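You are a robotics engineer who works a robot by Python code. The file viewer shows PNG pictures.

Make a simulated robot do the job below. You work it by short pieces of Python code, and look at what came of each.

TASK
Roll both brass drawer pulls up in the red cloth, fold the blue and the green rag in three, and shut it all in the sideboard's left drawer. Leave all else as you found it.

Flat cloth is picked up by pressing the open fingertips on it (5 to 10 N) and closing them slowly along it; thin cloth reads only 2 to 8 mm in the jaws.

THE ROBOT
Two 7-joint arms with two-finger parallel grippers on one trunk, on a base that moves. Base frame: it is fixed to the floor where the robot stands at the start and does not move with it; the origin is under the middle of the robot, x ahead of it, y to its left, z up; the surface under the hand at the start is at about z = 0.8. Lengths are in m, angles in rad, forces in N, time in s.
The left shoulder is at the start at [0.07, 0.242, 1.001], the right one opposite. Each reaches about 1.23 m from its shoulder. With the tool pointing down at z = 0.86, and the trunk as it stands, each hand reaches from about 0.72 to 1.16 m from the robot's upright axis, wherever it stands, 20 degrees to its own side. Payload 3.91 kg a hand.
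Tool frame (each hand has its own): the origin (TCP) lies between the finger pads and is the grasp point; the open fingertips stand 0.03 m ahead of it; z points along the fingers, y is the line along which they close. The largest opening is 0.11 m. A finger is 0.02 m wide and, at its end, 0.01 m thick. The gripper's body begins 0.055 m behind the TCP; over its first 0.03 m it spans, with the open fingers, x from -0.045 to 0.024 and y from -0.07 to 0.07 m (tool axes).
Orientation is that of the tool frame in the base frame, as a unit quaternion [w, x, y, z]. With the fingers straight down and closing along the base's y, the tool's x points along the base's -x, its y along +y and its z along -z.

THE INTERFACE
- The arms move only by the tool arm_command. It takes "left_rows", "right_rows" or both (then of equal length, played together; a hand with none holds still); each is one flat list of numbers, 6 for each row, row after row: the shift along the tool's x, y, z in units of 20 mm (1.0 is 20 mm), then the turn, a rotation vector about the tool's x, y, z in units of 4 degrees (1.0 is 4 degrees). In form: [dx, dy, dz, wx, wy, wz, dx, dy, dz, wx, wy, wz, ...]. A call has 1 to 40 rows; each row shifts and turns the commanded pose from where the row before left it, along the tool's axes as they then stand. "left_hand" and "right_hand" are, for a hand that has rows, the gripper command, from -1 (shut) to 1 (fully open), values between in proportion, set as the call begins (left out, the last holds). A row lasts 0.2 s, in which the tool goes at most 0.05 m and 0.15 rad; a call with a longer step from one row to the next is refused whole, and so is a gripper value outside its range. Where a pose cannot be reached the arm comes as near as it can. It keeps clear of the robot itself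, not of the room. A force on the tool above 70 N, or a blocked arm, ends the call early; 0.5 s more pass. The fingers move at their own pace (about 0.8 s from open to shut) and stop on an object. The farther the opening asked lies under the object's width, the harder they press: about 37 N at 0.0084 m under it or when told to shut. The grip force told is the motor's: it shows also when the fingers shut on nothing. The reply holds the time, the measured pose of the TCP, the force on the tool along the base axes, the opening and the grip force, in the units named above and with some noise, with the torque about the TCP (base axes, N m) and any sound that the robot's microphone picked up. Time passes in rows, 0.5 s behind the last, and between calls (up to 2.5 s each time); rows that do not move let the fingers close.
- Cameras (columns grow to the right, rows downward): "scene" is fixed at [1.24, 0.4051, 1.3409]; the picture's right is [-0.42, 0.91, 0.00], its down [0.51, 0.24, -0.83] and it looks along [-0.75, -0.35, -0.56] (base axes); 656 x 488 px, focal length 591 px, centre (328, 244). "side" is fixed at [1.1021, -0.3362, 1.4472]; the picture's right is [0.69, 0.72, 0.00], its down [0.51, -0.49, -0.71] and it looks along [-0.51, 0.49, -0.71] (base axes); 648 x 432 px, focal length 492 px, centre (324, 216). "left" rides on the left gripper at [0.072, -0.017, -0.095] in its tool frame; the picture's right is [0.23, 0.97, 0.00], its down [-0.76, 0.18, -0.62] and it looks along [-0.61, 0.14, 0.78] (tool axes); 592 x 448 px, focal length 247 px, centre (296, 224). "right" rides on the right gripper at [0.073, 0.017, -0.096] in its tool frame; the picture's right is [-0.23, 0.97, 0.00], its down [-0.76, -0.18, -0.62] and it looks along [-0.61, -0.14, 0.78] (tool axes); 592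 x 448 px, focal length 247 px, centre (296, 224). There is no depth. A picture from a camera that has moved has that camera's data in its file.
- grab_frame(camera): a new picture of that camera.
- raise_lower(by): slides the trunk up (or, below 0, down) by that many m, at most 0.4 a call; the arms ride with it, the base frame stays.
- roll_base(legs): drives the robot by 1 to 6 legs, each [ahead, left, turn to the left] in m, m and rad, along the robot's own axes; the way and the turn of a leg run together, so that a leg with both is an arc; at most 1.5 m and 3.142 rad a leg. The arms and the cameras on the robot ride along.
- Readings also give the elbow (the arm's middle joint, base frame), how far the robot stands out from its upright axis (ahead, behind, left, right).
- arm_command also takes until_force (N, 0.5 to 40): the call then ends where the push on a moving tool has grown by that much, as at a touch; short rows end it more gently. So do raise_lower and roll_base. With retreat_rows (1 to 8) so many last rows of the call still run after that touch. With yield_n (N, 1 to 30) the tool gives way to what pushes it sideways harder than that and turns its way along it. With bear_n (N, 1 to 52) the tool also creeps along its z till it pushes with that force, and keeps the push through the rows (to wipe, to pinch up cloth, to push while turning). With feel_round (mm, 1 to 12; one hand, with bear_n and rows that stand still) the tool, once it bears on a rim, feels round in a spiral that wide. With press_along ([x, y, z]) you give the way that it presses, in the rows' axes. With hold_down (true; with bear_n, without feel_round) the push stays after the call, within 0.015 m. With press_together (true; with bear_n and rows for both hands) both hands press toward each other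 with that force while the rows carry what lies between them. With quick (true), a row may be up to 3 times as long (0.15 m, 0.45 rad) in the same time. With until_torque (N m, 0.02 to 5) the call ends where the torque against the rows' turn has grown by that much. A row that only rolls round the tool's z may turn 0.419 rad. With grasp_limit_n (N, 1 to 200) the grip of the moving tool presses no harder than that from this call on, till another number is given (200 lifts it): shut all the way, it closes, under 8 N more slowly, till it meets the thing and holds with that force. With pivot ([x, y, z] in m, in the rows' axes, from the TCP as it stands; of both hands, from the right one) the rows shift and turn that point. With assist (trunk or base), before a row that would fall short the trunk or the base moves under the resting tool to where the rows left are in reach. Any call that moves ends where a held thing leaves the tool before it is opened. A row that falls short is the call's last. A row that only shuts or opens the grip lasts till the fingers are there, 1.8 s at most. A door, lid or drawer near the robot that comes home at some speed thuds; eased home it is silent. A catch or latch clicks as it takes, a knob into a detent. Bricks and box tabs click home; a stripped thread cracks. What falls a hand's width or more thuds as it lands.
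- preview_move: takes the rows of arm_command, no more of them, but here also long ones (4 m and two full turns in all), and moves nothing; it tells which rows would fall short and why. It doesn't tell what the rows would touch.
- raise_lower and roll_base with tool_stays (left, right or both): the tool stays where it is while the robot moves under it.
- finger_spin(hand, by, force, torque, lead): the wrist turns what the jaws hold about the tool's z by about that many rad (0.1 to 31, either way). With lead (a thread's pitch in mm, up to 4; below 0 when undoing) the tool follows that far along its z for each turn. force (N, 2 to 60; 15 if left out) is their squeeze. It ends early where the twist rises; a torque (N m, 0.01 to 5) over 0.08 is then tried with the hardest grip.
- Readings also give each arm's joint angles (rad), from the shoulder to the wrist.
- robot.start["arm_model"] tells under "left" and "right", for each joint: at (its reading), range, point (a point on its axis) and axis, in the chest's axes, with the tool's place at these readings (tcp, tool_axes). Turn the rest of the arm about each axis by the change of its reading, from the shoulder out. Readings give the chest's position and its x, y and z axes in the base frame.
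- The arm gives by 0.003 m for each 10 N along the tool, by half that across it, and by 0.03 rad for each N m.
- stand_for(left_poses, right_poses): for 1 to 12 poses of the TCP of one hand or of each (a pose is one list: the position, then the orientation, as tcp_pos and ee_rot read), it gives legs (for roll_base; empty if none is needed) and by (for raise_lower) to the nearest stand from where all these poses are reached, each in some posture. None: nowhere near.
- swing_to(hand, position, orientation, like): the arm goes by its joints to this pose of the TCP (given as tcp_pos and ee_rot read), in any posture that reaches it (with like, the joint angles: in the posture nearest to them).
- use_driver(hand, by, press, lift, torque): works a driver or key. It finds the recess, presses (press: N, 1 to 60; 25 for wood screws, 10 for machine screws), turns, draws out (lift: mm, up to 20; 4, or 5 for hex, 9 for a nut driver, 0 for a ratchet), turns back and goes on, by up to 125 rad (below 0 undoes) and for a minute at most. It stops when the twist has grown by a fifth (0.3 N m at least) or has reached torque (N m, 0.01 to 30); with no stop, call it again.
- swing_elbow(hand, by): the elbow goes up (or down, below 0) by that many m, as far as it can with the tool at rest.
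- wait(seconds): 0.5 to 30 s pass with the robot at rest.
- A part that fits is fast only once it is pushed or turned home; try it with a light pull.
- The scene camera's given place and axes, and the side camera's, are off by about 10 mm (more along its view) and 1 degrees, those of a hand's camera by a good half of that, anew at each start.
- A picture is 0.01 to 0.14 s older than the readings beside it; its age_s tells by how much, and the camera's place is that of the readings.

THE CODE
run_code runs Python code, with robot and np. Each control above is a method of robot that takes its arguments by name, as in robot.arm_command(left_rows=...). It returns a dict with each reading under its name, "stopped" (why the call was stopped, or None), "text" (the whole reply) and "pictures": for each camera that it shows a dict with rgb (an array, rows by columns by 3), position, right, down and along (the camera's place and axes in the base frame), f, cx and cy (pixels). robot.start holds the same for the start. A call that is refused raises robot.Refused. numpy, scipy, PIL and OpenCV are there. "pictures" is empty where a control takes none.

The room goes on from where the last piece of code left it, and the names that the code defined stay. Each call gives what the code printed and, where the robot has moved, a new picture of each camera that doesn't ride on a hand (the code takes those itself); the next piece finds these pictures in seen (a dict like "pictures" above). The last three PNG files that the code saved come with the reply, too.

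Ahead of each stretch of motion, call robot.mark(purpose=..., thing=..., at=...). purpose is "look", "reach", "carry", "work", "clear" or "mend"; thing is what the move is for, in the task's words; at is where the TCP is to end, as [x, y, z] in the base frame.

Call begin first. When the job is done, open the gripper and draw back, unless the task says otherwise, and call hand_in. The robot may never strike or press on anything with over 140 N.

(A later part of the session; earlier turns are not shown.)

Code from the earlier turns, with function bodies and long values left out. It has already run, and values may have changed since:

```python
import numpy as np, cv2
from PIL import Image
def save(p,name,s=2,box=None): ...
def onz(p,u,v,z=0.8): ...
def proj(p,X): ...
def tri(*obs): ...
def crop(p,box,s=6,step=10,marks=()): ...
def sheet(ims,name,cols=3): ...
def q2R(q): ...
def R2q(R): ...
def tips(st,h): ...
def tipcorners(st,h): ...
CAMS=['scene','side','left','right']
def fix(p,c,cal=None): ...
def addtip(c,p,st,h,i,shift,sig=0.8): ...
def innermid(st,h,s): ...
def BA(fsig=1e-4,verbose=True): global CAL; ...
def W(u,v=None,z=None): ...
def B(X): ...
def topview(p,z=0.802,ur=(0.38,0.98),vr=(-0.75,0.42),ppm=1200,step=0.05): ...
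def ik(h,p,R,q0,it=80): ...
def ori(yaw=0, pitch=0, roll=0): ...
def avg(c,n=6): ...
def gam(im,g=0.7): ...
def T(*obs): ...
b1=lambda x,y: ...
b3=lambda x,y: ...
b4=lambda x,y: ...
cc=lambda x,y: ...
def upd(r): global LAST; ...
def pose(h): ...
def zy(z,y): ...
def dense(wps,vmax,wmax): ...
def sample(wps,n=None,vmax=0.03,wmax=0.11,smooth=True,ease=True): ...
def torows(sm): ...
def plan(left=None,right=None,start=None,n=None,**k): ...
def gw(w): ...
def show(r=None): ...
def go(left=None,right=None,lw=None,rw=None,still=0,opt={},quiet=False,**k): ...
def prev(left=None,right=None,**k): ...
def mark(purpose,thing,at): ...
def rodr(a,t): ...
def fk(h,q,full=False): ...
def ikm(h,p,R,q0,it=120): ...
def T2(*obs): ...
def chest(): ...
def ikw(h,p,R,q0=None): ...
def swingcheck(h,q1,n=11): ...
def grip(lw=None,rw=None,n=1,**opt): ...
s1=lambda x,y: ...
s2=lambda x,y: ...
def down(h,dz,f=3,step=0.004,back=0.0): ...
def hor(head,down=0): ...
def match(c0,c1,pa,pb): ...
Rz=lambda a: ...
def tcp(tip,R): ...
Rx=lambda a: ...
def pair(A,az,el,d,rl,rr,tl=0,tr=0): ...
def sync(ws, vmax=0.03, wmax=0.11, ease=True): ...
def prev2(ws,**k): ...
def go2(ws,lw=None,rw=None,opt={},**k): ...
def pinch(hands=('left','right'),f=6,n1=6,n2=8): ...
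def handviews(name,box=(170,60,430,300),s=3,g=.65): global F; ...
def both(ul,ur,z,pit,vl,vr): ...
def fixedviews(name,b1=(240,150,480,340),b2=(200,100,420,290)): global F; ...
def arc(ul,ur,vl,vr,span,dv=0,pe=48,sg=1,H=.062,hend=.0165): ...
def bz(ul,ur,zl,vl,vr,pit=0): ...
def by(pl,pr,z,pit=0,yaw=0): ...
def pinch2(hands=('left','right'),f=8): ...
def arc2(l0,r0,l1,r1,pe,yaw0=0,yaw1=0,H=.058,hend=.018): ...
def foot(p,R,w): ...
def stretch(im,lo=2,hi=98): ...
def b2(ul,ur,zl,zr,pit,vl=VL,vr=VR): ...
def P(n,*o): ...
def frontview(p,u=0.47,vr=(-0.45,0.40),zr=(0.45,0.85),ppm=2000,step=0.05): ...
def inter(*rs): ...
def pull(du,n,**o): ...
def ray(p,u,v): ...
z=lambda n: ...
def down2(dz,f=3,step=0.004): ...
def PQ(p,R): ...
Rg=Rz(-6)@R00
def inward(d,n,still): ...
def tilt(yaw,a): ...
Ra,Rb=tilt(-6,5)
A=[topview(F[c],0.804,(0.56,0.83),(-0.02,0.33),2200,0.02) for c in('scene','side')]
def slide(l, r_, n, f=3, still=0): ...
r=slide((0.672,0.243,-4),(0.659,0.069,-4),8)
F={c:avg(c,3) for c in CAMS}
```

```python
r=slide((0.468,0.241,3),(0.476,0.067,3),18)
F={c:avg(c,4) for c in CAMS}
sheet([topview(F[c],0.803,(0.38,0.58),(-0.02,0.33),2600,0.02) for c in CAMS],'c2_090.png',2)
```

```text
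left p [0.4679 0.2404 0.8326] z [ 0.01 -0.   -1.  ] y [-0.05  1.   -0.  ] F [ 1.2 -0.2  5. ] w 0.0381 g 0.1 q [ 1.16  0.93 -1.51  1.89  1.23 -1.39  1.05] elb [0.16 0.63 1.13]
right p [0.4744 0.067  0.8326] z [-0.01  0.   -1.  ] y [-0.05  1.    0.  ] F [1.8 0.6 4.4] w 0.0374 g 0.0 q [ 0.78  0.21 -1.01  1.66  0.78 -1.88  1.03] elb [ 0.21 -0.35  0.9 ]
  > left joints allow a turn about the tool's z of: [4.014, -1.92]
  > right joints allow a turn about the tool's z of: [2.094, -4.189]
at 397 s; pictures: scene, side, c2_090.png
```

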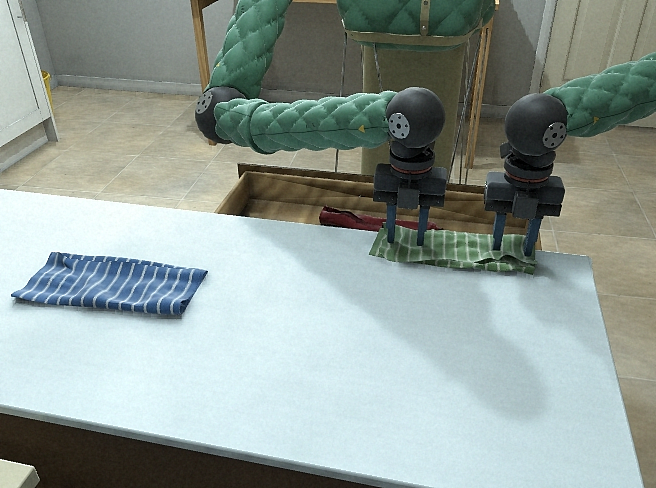

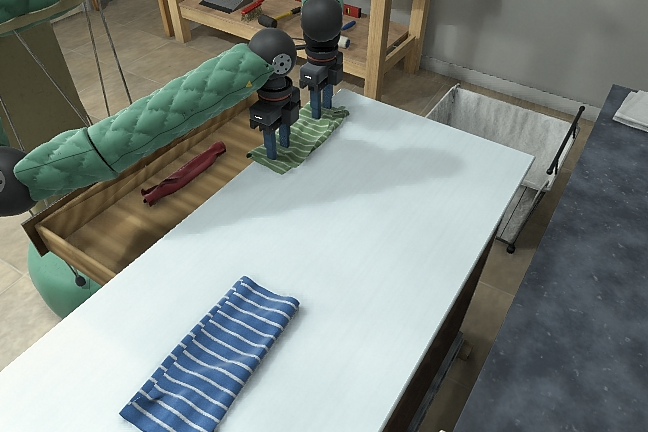

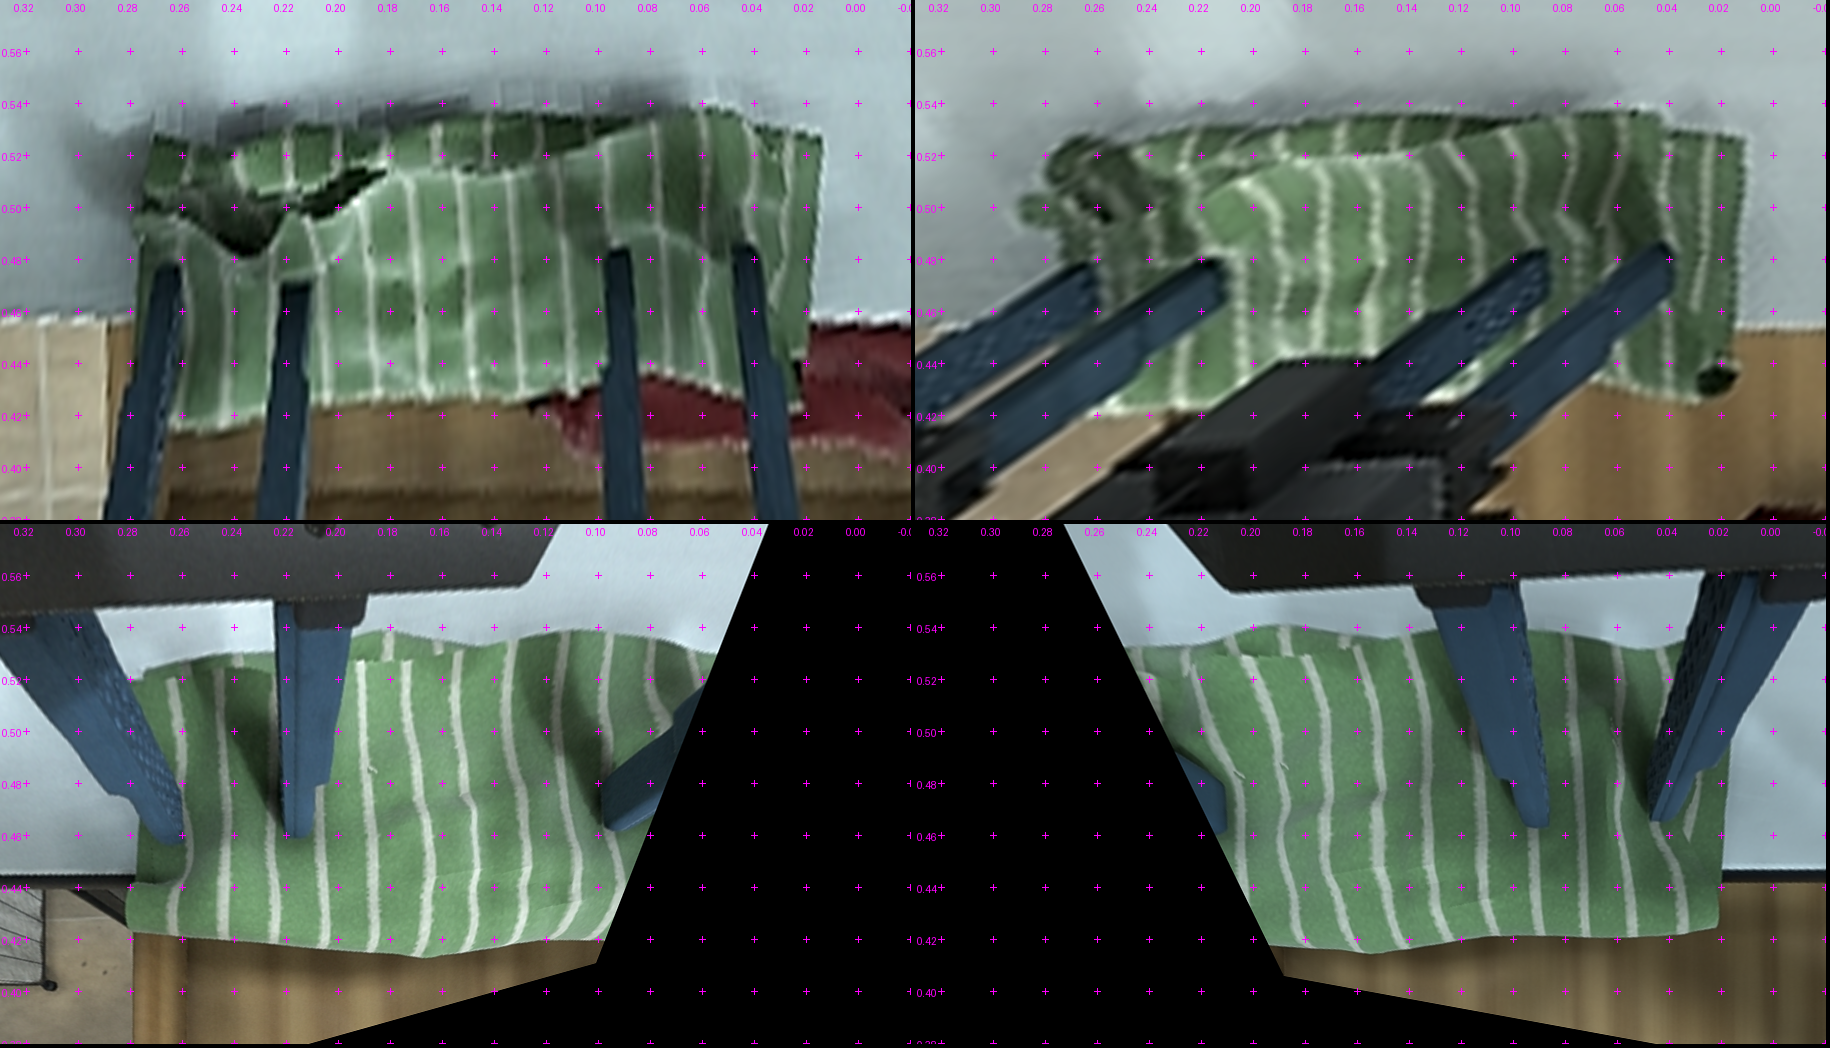

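```python
VL,VR=0.235,0.066
ws=[(tcp((0.466,0.240,0.83),ori(3,2)),tcp((0.472,0.067,0.83),ori(3,2))),
    (tcp((0.425,0.243,0.86),ori(-45,32)),tcp((0.425,0.058,0.86),ori(46,32))),
    (tcp((0.392,VL,0.825),ori(-85,64)),tcp((0.392,VR,0.825),ori(85,64))),
    both(0.400,0.400,0.801,72,VL,VR)]
prev2(ws,vmax=.03,wmax=.13)
print(ikw('right',*ws[-1][1]),ikw('left',*ws[-1][0]))
```

```text
19 rows; tip distance [0.169 0.186] every row is in reach
(array([ 0.3457,  0.3103, -1.1638,  1.9878, -0.7258, -1.3521, -0.3407]), np.float64(1.760163108844641e-16), np.float64(0.5254615735887069), np.int64(4)) (array([ 0.5973,  1.0577, -1.4188,  2.2085, -0.5747, -1.1804,  0.1646]), np.float64(3.949110037248762e-16), np.float64(0.3048136161409669), np.int64(4))
at 397 s; pictures: scene, side
```

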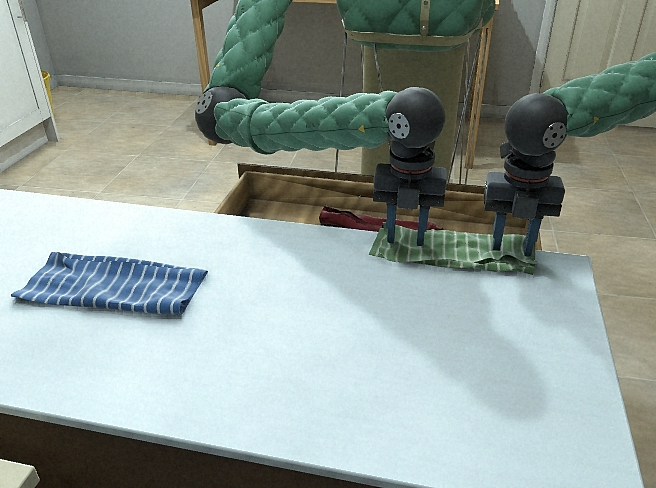

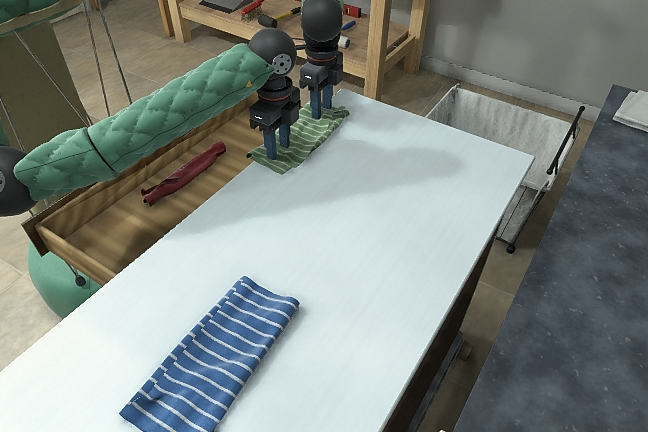

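```python
mark('reach','green rag',(0.417,0.235,0.811))
r=go2(ws[:1],vmax=.02)
r=upd(robot.swing_elbow(hand='right',by=0.24));show(r)
r=go2(ws[1:],vmax=.03,wmax=.13,lw=0.05,rw=0.05)
F={c:avg(c,4) for c in CAMS}
sheet([gam(crop(F['left'],(200,100,420,290),4,20),.6),gam(crop(F['right'],(190,100,410,290),4,20),.6)],'c2_091.png',2)
```

```text
rows 2
left p [0.4647 0.2402 0.858 ] z [ 0.03  0.   -1.  ] y [-0.05  1.    0.  ] F [-0.4  0.3  0. ] w 0.0381 g 0.1 q [ 1.18  0.94 -1.5   1.93  1.23 -1.41  1.07] elb [0.16 0.64 1.14]
right p [0.4716 0.0672 0.8588] z [ 0.03  0.   -1.  ] y [-0.05  1.    0.  ] F [ 0.1  0.4 -0.4] w 0.0374 g 0.1 q [ 0.88  0.26 -1.11  1.71  0.88 -1.83  1.12] elb [ 0.24 -0.38  0.94]
  > left joints allow a turn about the tool's z of: [4.014, -1.92]
  > right joints allow a turn about the tool's z of: [2.094, -4.363]
left p [0.4648 0.2404 0.8589] z [ 0.03  0.   -1.  ] y [-0.05  1.   -0.  ] F [-0.4  0.6  0.1] w 0.0381 g 0.0 q [ 1.18  0.95 -1.5   1.93  1.24 -1.41  1.07] elb [0.16 0.64 1.14]
right p [0.4711 0.0672 0.859 ] z [ 0.03  0.   -1.  ] y [-0.05  1.    0.  ] F [ 0.1  0.5 -0.3] w 0.0374 g 0.1 q [ 1.44  0.32 -1.81  1.71  1.35 -1.3   1.38] elb [ 0.34 -0.41  1.19]
rows 18
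left p [0.3716 0.234  0.8093] z [ 0.95  0.   -0.31] y [ 0.31 -0.    0.95] F [-0.6  1.   0. ] w 0.05 g 0.1 q [ 1.03  1.03 -1.93  2.22 -0.55 -1.32  0.36] elb [0.09 0.67 1.1 ]
right p [0.3728 0.0657 0.8102] z [ 0.95  0.   -0.31] y [-0.31 -0.   -0.95] F [ 2.4  0.8 -1.4] w 0.0504 g 0.0 q [ 1.5   0.05 -2.39  2.    0.12 -1.79  0.84] elb [ 0.36 -0.27  1.2 ]
  > left joints allow a turn about the tool's z of: [3.665, -4.712]
  > right joints allow a turn about the tool's z of: [3.84, -4.014]
at 405 s; pictures: scene, side, c2_091.png
```

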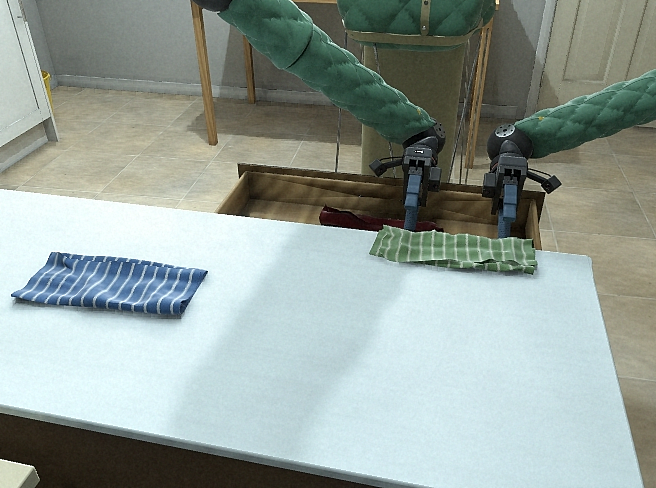

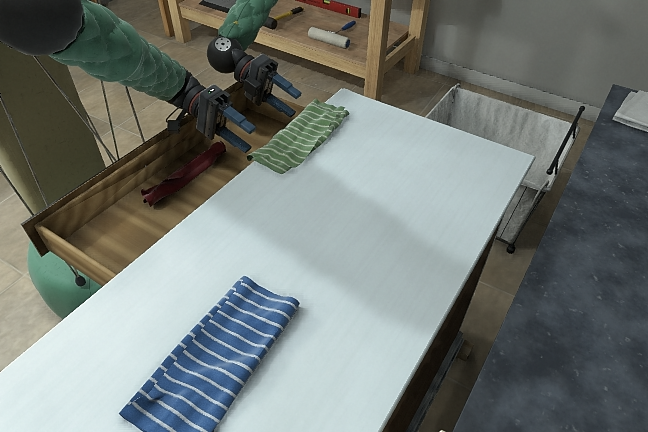

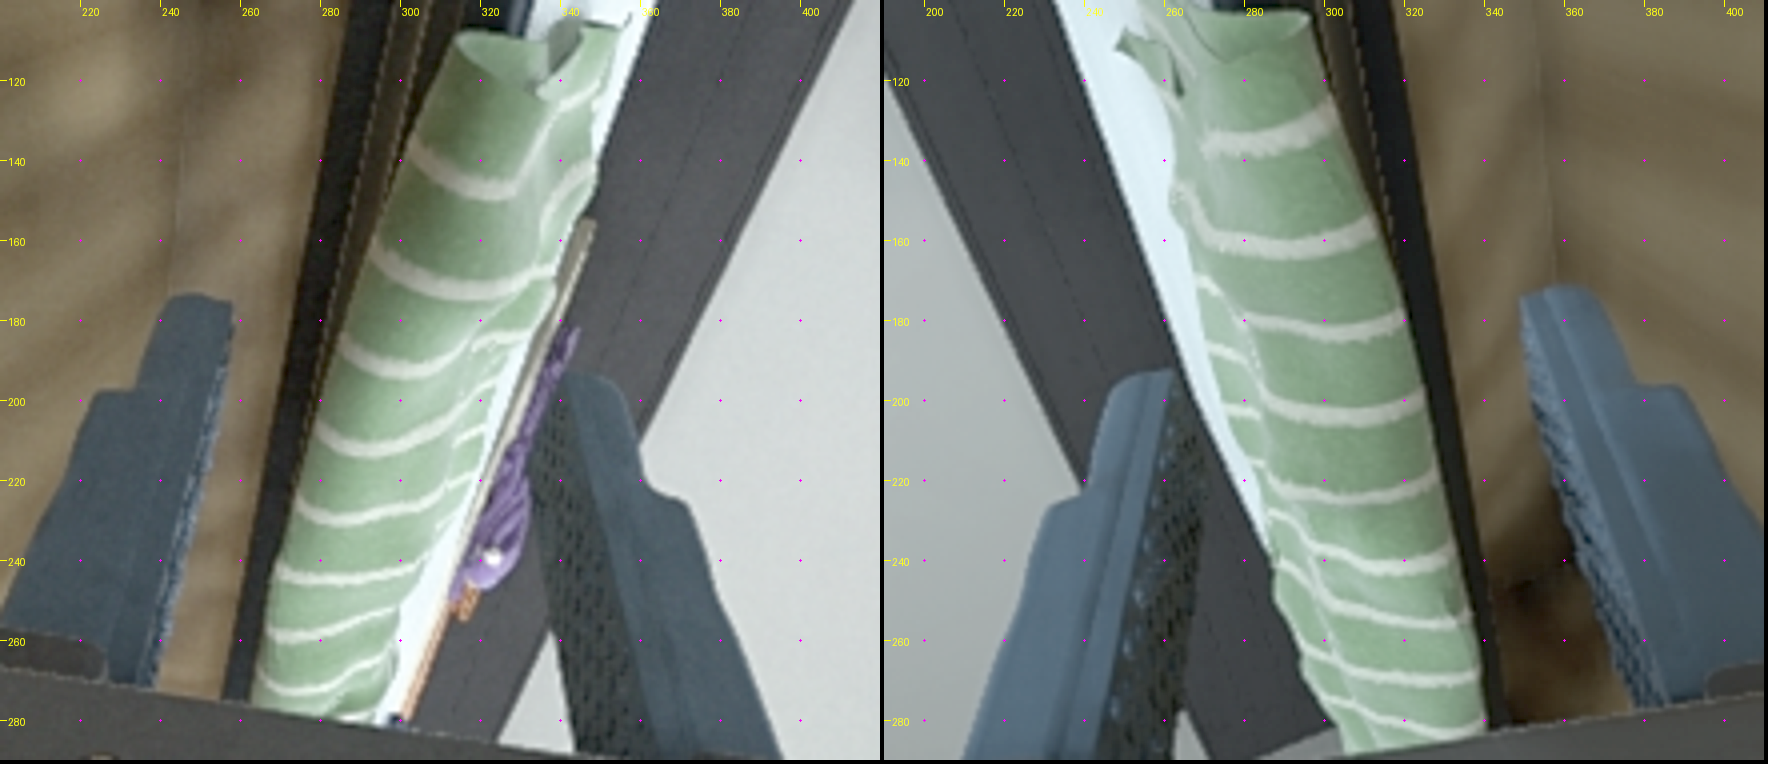

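```python
print(pose('left')); print(pose('right'))
```

```text
(array([0.3716, 0.234 , 0.8093]), array([[ 0.0001,  0.3078,  0.9515],
       [ 1.    , -0.0023,  0.0007],
       [ 0.0024,  0.9515, -0.3078]]))
(array([0.3728, 0.0657, 0.8102]), array([[ 0.0028, -0.3083,  0.9513],
       [-1.    , -0.0039,  0.0017],
       [ 0.0032, -0.9513, -0.3084]]))
at 405 s; pictures: none, as the robot has not moved
```

```python
F={c:avg(c,3) for c in CAMS}
sheet([gam(Image.fromarray(F[c]['rgb']),.7) for c in CAMS],'c3_001.png',2)
sheet([gam(crop(F[c],(170,60,430,300),3,20),.65) for c in ('left','right')],'c3_002.png',2)
show()
```

```text
left p [0.3716 0.234  0.8093] z [ 0.95  0.   -0.31] y [ 0.31 -0.    0.95] F [-0.6  1.   0. ] w 0.05 g 0.1 q [ 1.03  1.03 -1.93  2.22 -0.55 -1.32  0.36] elb [0.09 0.67 1.1 ]
right p [0.3728 0.0657 0.8102] z [ 0.95  0.   -0.31] y [-0.31 -0.   -0.95] F [ 2.4  0.8 -1.4] w 0.0504 g 0.0 q [ 1.5   0.05 -2.39  2.    0.12 -1.79  0.84] elb [ 0.36 -0.27  1.2 ]
  > left joints allow a turn about the tool's z of: [3.665, -4.712]
  > right joints allow a turn about the tool's z of: [3.84, -4.014]
at 405 s; pictures: c3_001.png, c3_002.png
```

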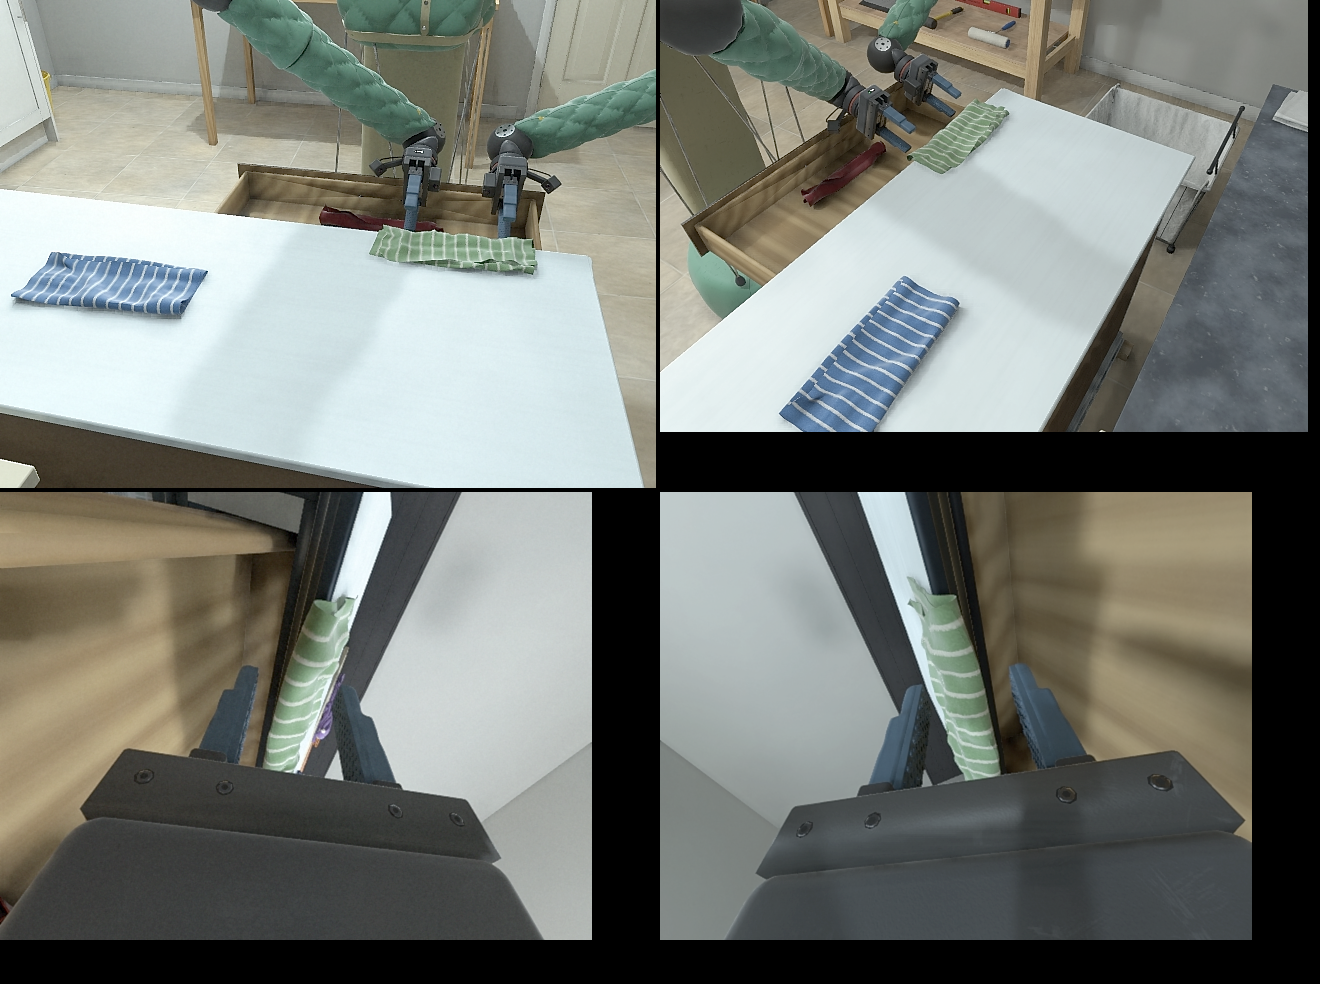

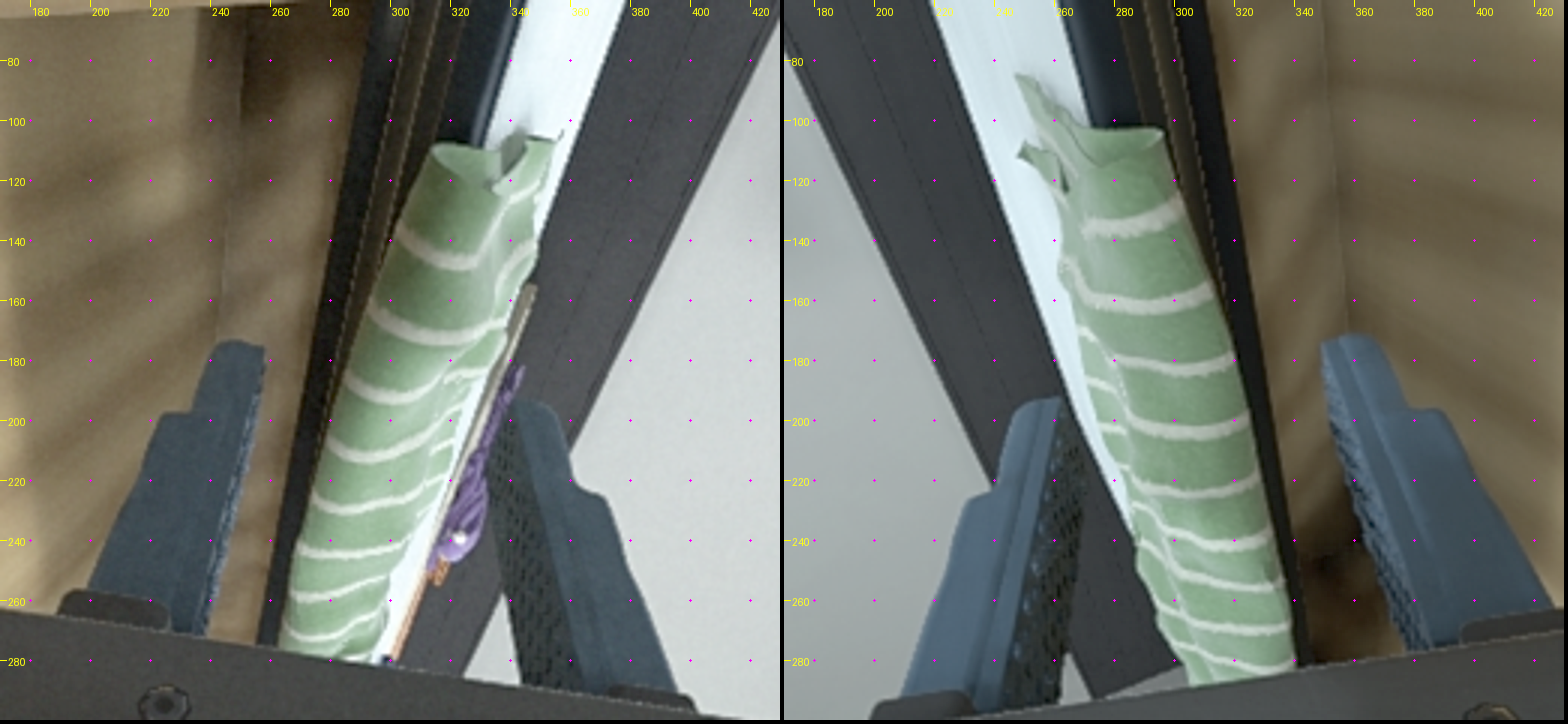

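```python
t=both(0.445,0.445,0.801,72,VL,VR)
mark('reach','green rag',t[0][0])
go2([t],vmax=.018)
grip(0,0,n=1,grasp_limit_n=20)
handviews('c3_003.png')
```

```text
rows 3
left p [0.4168 0.235  0.8104] z [ 0.95  0.   -0.31] y [ 0.31 -0.    0.95] F [-0.4  0.6  0. ] w 0.05 g 0.1 q [ 1.07  1.01 -1.9   2.15 -0.5  -1.26  0.37] elb [0.11 0.66 1.11]
right p [0.4154 0.0664 0.8101] z [ 0.95  0.   -0.31] y [-0.31  0.   -0.95] F [ 2.3  1.2 -1.6] w 0.0504 g 0.2 q [ 1.4   0.17 -2.24  1.94 -0.   -1.71  0.66] elb [ 0.35 -0.33  1.16]
  > left joints allow a turn about the tool's z of: [3.665, -4.712]
  > right joints allow a turn about the tool's z of: [3.84, -4.014]
left p [0.417  0.235  0.8119] z [ 0.95 -0.   -0.31] y [0.31 0.01 0.95] F [0.5 0.5 4.6] w 0.0035 g 34.2 q [ 1.07  1.01 -1.9   2.15 -0.5  -1.25  0.37] elb [0.11 0.66 1.11]
right p [0.4162 0.0662 0.8098] z [ 0.95 -0.   -0.31] y [-0.31 -0.   -0.95] F [ 2.4  1.3 -0.7] w 0.0115 g 17.8 q [ 1.4   0.17 -2.24  1.94 -0.   -1.71  0.66] elb [ 0.35 -0.33  1.16]
  > left joints allow a turn about the tool's z of: [3.665, -4.712]
  > right joints allow a turn about the tool's z of: [3.84, -4.014]
at 408 s; pictures: scene, side, c3_003.png
```

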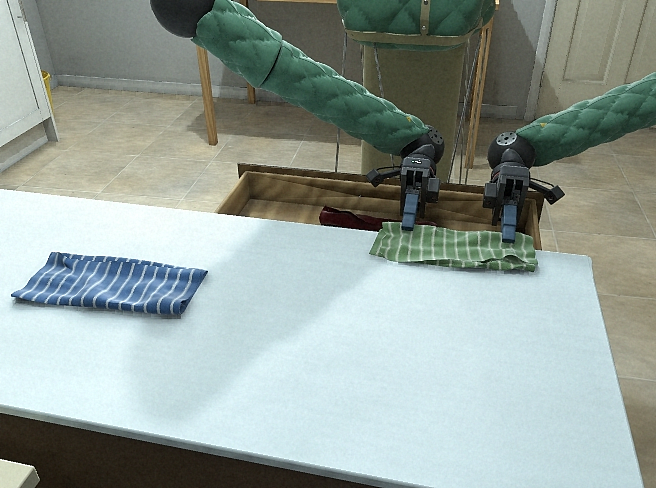

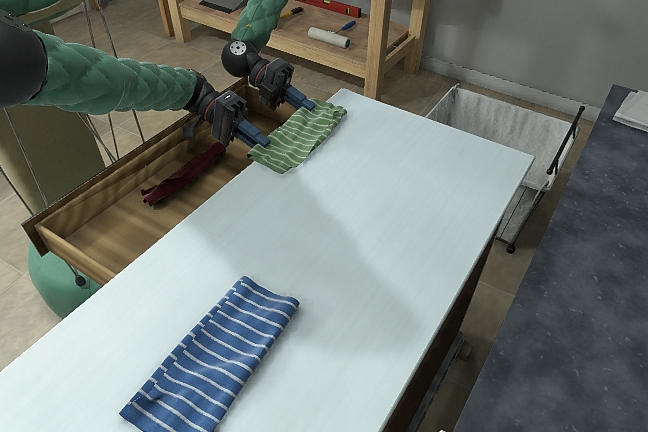

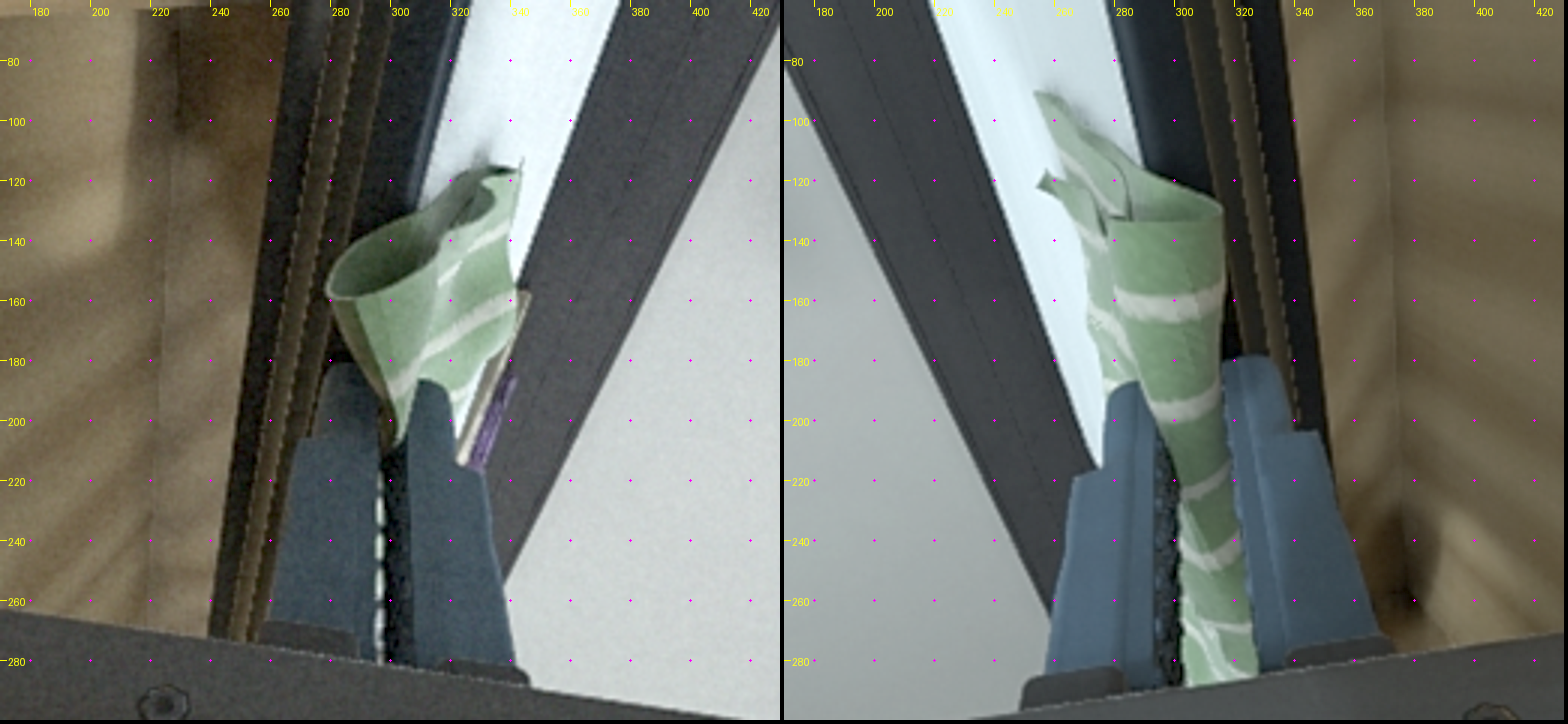

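```python
grip(0,0,n=2)
F={c:avg(c,4) for c in CAMS}
sheet([gam(crop(F['left'],(255,95,365,225),7,10),.65),gam(crop(F['right'],(235,80,345,210),7,10),.65)],'c3_004.png',2)
sheet([gam(crop(F['scene'],(355,190,555,290),5,20),.8),gam(crop(F['side'],(225,80,365,190),5,20),.8)],'c3_005.png',2)
```

```text
left p [0.4169 0.2349 0.8114] z [ 0.95 -0.   -0.3 ] y [0.3  0.   0.95] F [0.  0.5 3.8] w 0.0038 g 20.1 q [ 1.06  1.01 -1.9   2.15 -0.5  -1.26  0.37] elb [0.11 0.66 1.11]
right p [0.4161 0.0663 0.8098] z [ 0.95 -0.   -0.31] y [-0.31 -0.   -0.95] F [ 2.5  1.  -0.7] w 0.0115 g 17.4 q [ 1.4   0.17 -2.24  1.94 -0.   -1.71  0.66] elb [ 0.35 -0.33  1.16]
  > left joints allow a turn about the tool's z of: [3.665, -4.712]
  > right joints allow a turn about the tool's z of: [3.84, -4.014]
at 409 s; pictures: scene, side, c3_004.png
```

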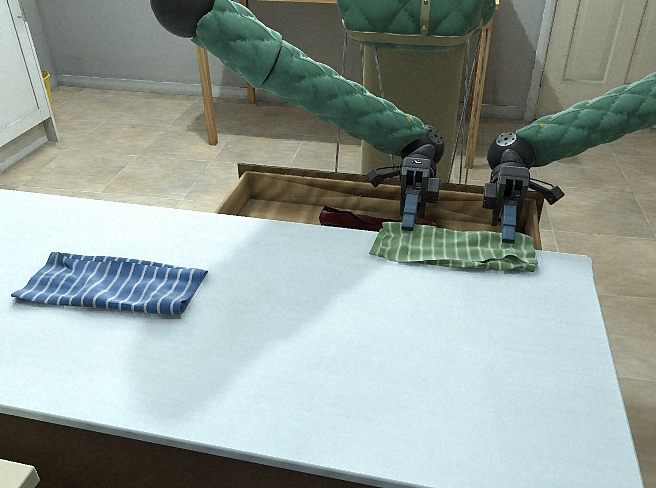

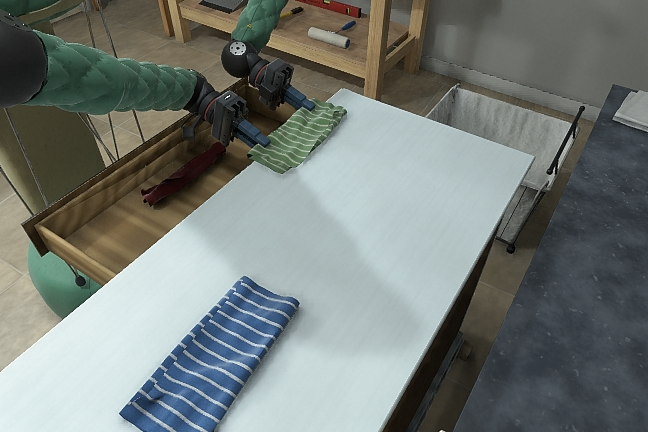

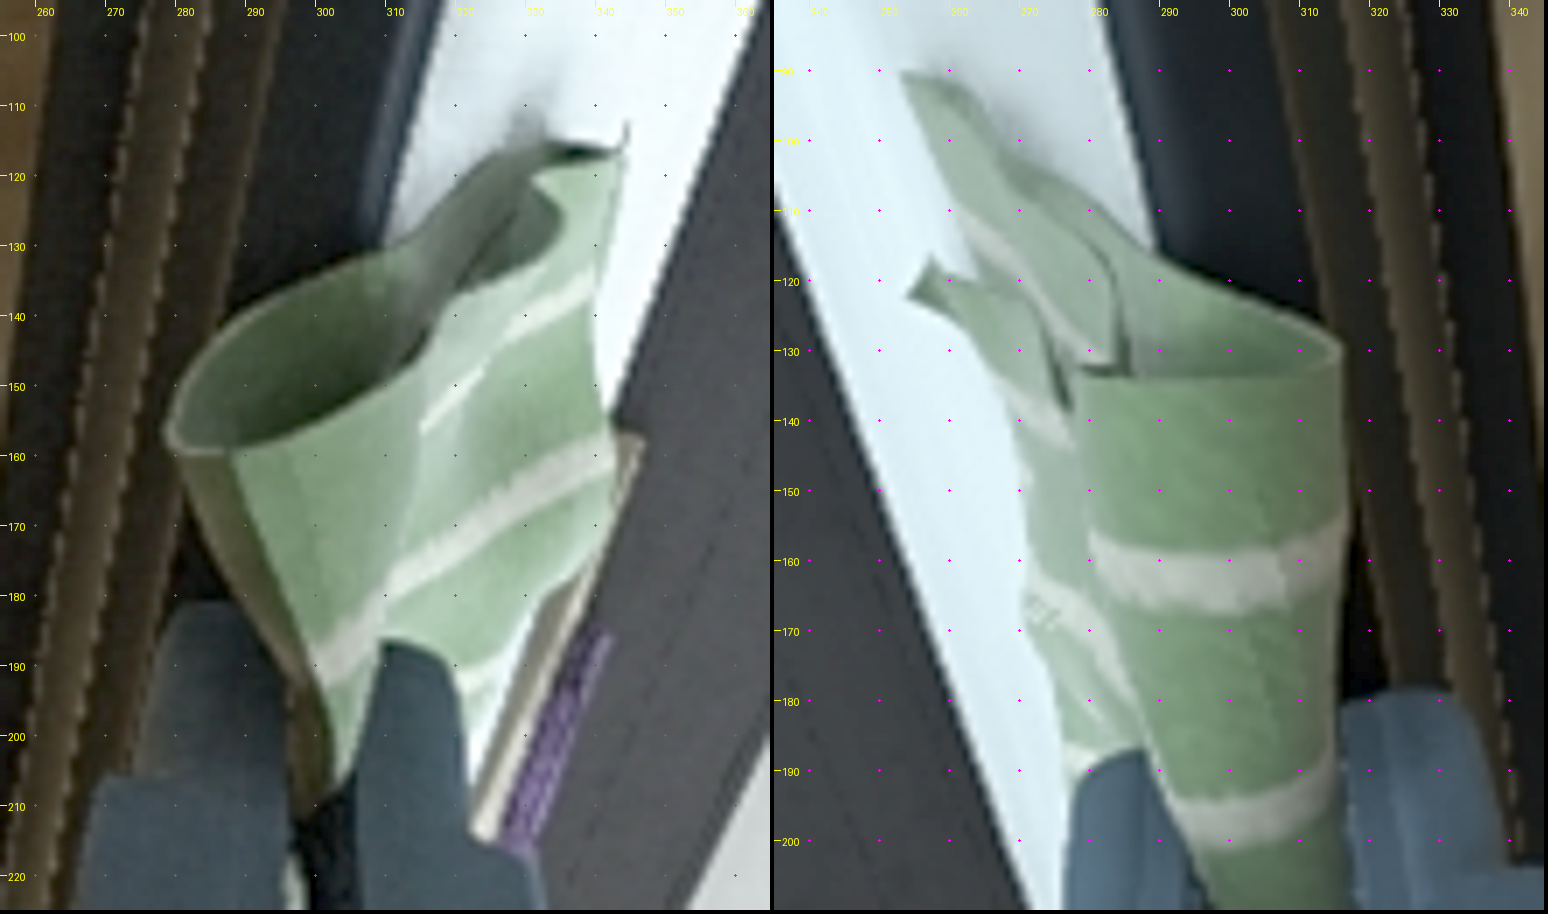

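```python
wsG=[both(0.428,0.428,0.799,72,VL,VR),both(0.412,0.412,0.772,65,VL-.002,VR-.002),both(0.398,0.398,0.740,56,VL-.004,VR-.004),both(0.378,0.378,0.714,45,VL-.006,VR-.006),both(0.342,0.342,0.698,35,VL-.006,VR-.006)]
prev2(wsG,vmax=.016,wmax=.08)
```

```text
11 rows; tip distance [0.169 0.169] every row is in reach
at 409 s; pictures: scene, side
```

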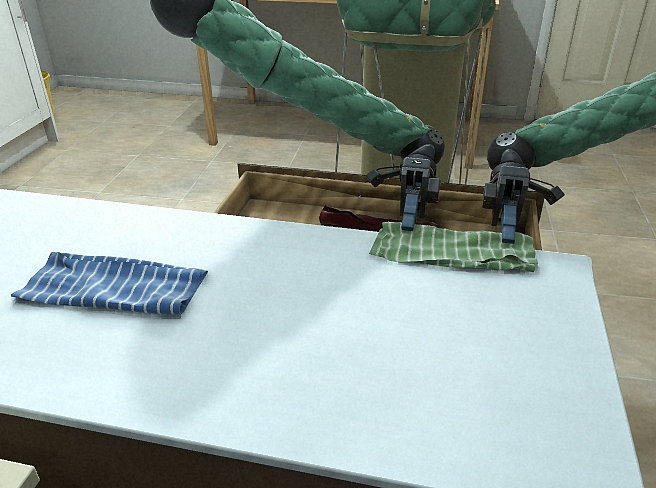

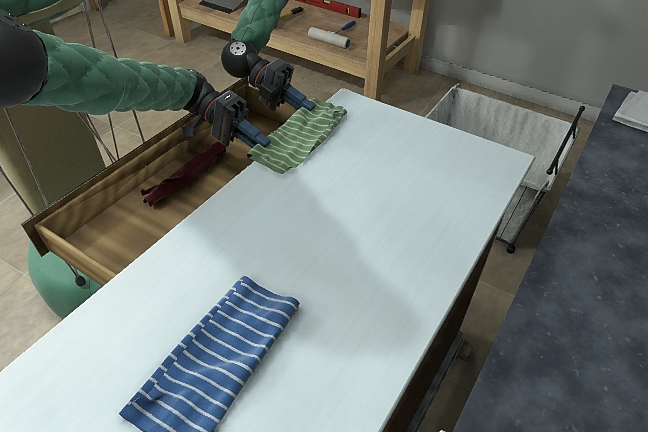

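```python
mark('carry','green rag',wsG[-1][0][0])
go2(wsG,vmax=.013,wmax=.07)
F={c:avg(c,2) for c in CAMS}
sheet([gam(crop(F[c],(120,30,470,330),2.5,20),.6) for c in ('left','right')],'c3_006.png',2)
```

```text
rows 13
left p [0.3244 0.2288 0.7222] z [ 0.57 -0.   -0.82] y [0.82 0.   0.57] F [-0.3  0.5  0.4] w 0.0038 g 18.5 q [ 1.12  1.01 -1.97  2.2   0.18 -1.13  0.14] elb [0.11 0.66 1.12]
right p [0.3245 0.0601 0.7227] z [ 0.57  0.   -0.82] y [-0.82  0.01 -0.57] F [ 0.7  1.2 -1. ] w 0.0115 g 17.8 q [ 1.3   0.25 -2.14  1.99  0.44 -1.41  0.54] elb [ 0.33 -0.37  1.11]
  > left joints allow a turn about the tool's z of: [3.491, -4.538]
  > right joints allow a turn about the tool's z of: [4.014, -4.014]
at 412 s; pictures: scene, side, c3_006.png
```

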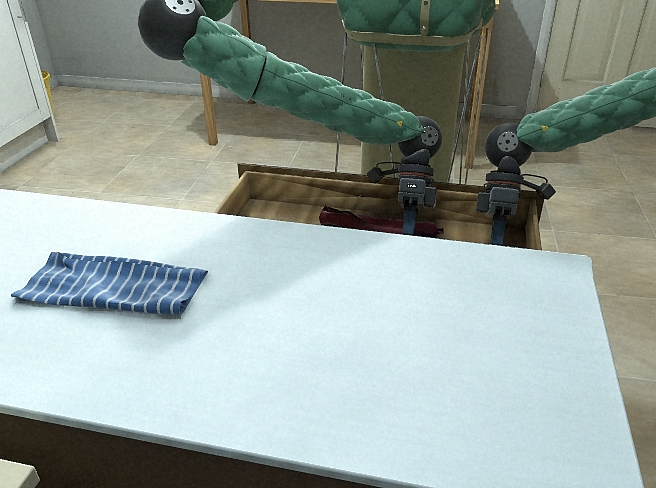

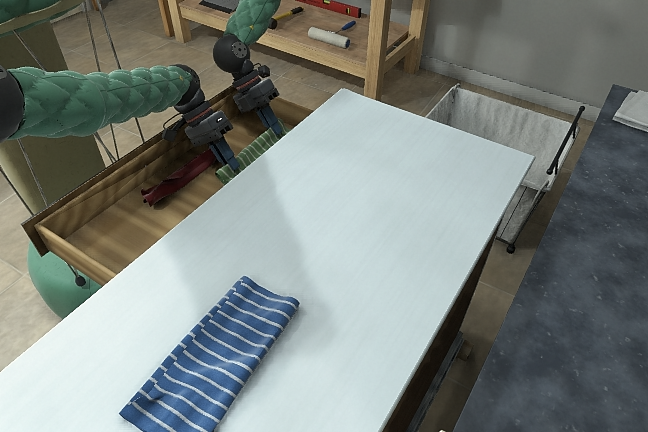

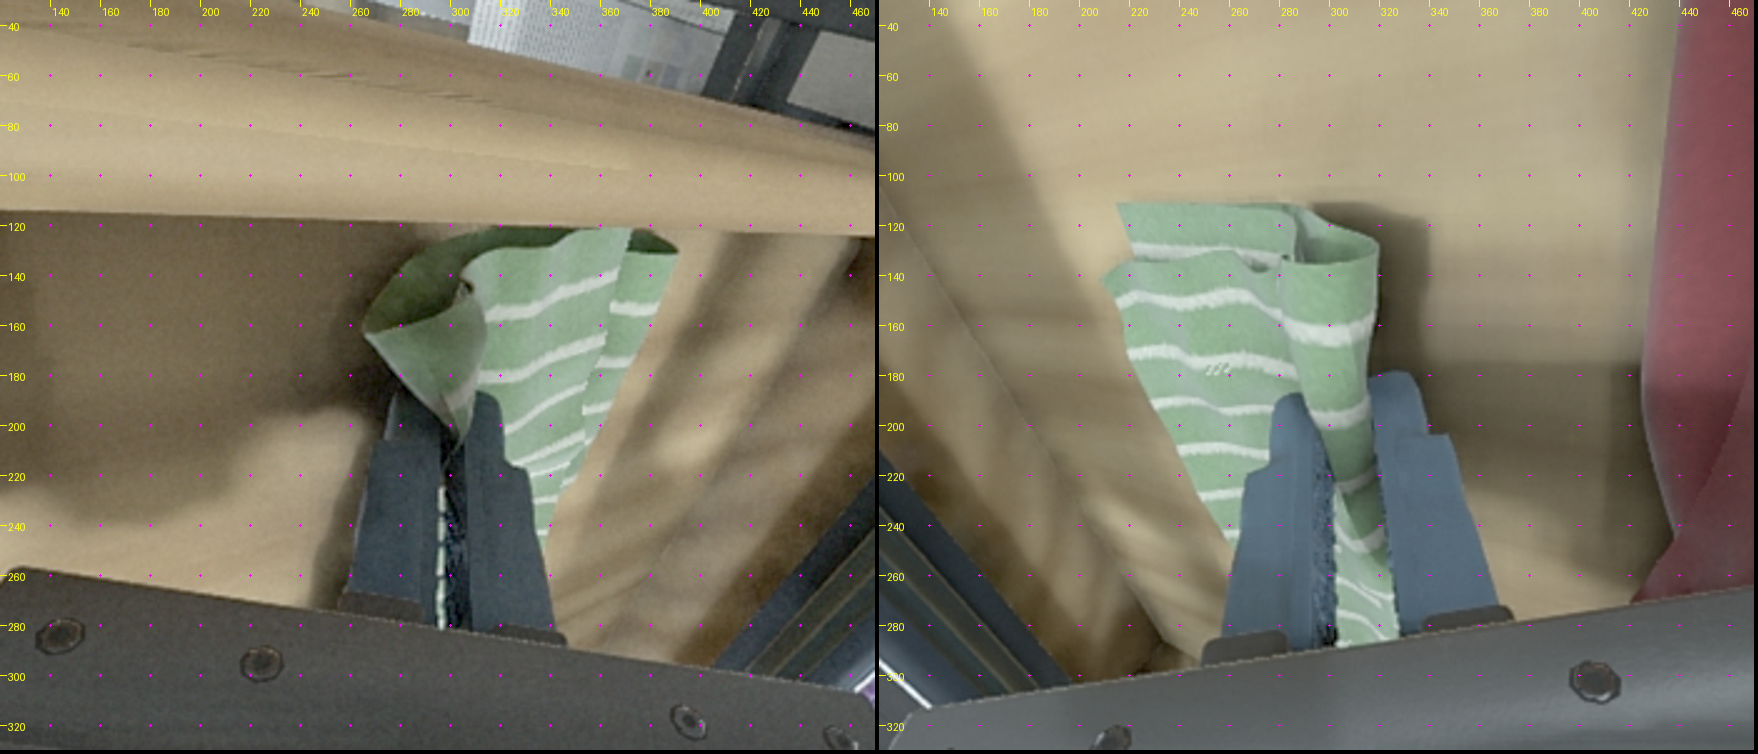

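```python
ws=[both(0.322,0.322,0.713,35,VL-.006,VR-.006),both(0.312,0.312,0.765,30,VL-.010,VR-.012),both(0.335,0.335,0.84,20,VL-.04,VR-.05)]
mark('clear','green rag',ws[-1][0][0])
grip(0.027,0.029,n=1,grasp_limit_n=200)
go2(ws,vmax=.022,wmax=.08)
F={c:avg(c,2) for c in CAMS}
sheet([gam(topview(F[c],0.688,(0.17,0.56),(-0.2,0.33),1600),.6) for c in ('left','right')],'c3_007.png',2)
sheet([gam(Image.fromarray(F[c]['rgb']),.6) for c in ('left','right')],'c3_008.png',2)
```

```text
left p [0.324  0.2287 0.722 ] z [ 0.57 -0.   -0.82] y [0.82 0.   0.57] F [-0.4  0.8 -0.1] w 0.0266 g 0.0 q [ 1.11  1.01 -1.97  2.2   0.18 -1.13  0.14] elb [0.11 0.66 1.12]
right p [0.3249 0.0598 0.7221] z [ 0.57  0.   -0.82] y [-0.82  0.01 -0.57] F [ 0.8  1.  -0.7] w 0.0294 g 0.2 q [ 1.3   0.25 -2.14  1.99  0.44 -1.41  0.54] elb [ 0.33 -0.37  1.11]
  > left joints allow a turn about the tool's z of: [3.491, -4.538]
  > right joints allow a turn about the tool's z of: [4.014, -4.014]
rows 9
left p [0.3244 0.195  0.8688] z [ 0.34  0.   -0.94] y [ 0.94 -0.    0.34] F [0.1 0.5 0.5] w 0.0266 g 0.2 q [ 1.37  1.02 -1.88  2.35  0.78 -1.28 -0.06] elb [0.14 0.66 1.2 ]
right p [0.3243 0.0166 0.8686] z [ 0.35  0.   -0.94] y [-0.94 -0.   -0.35] F [ 0.2  0.9 -0.8] w 0.0294 g 0.1 q [ 1.49  0.41 -1.98  2.18  0.89 -1.36  0.34] elb [ 0.33 -0.45  1.22]
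  > left joints allow a turn about the tool's z of: [3.316, -3.316]
  > right joints allow a turn about the tool's z of: [3.665, -3.84]
at 415 s; pictures: scene, side, c3_007.png, c3_008.png
```

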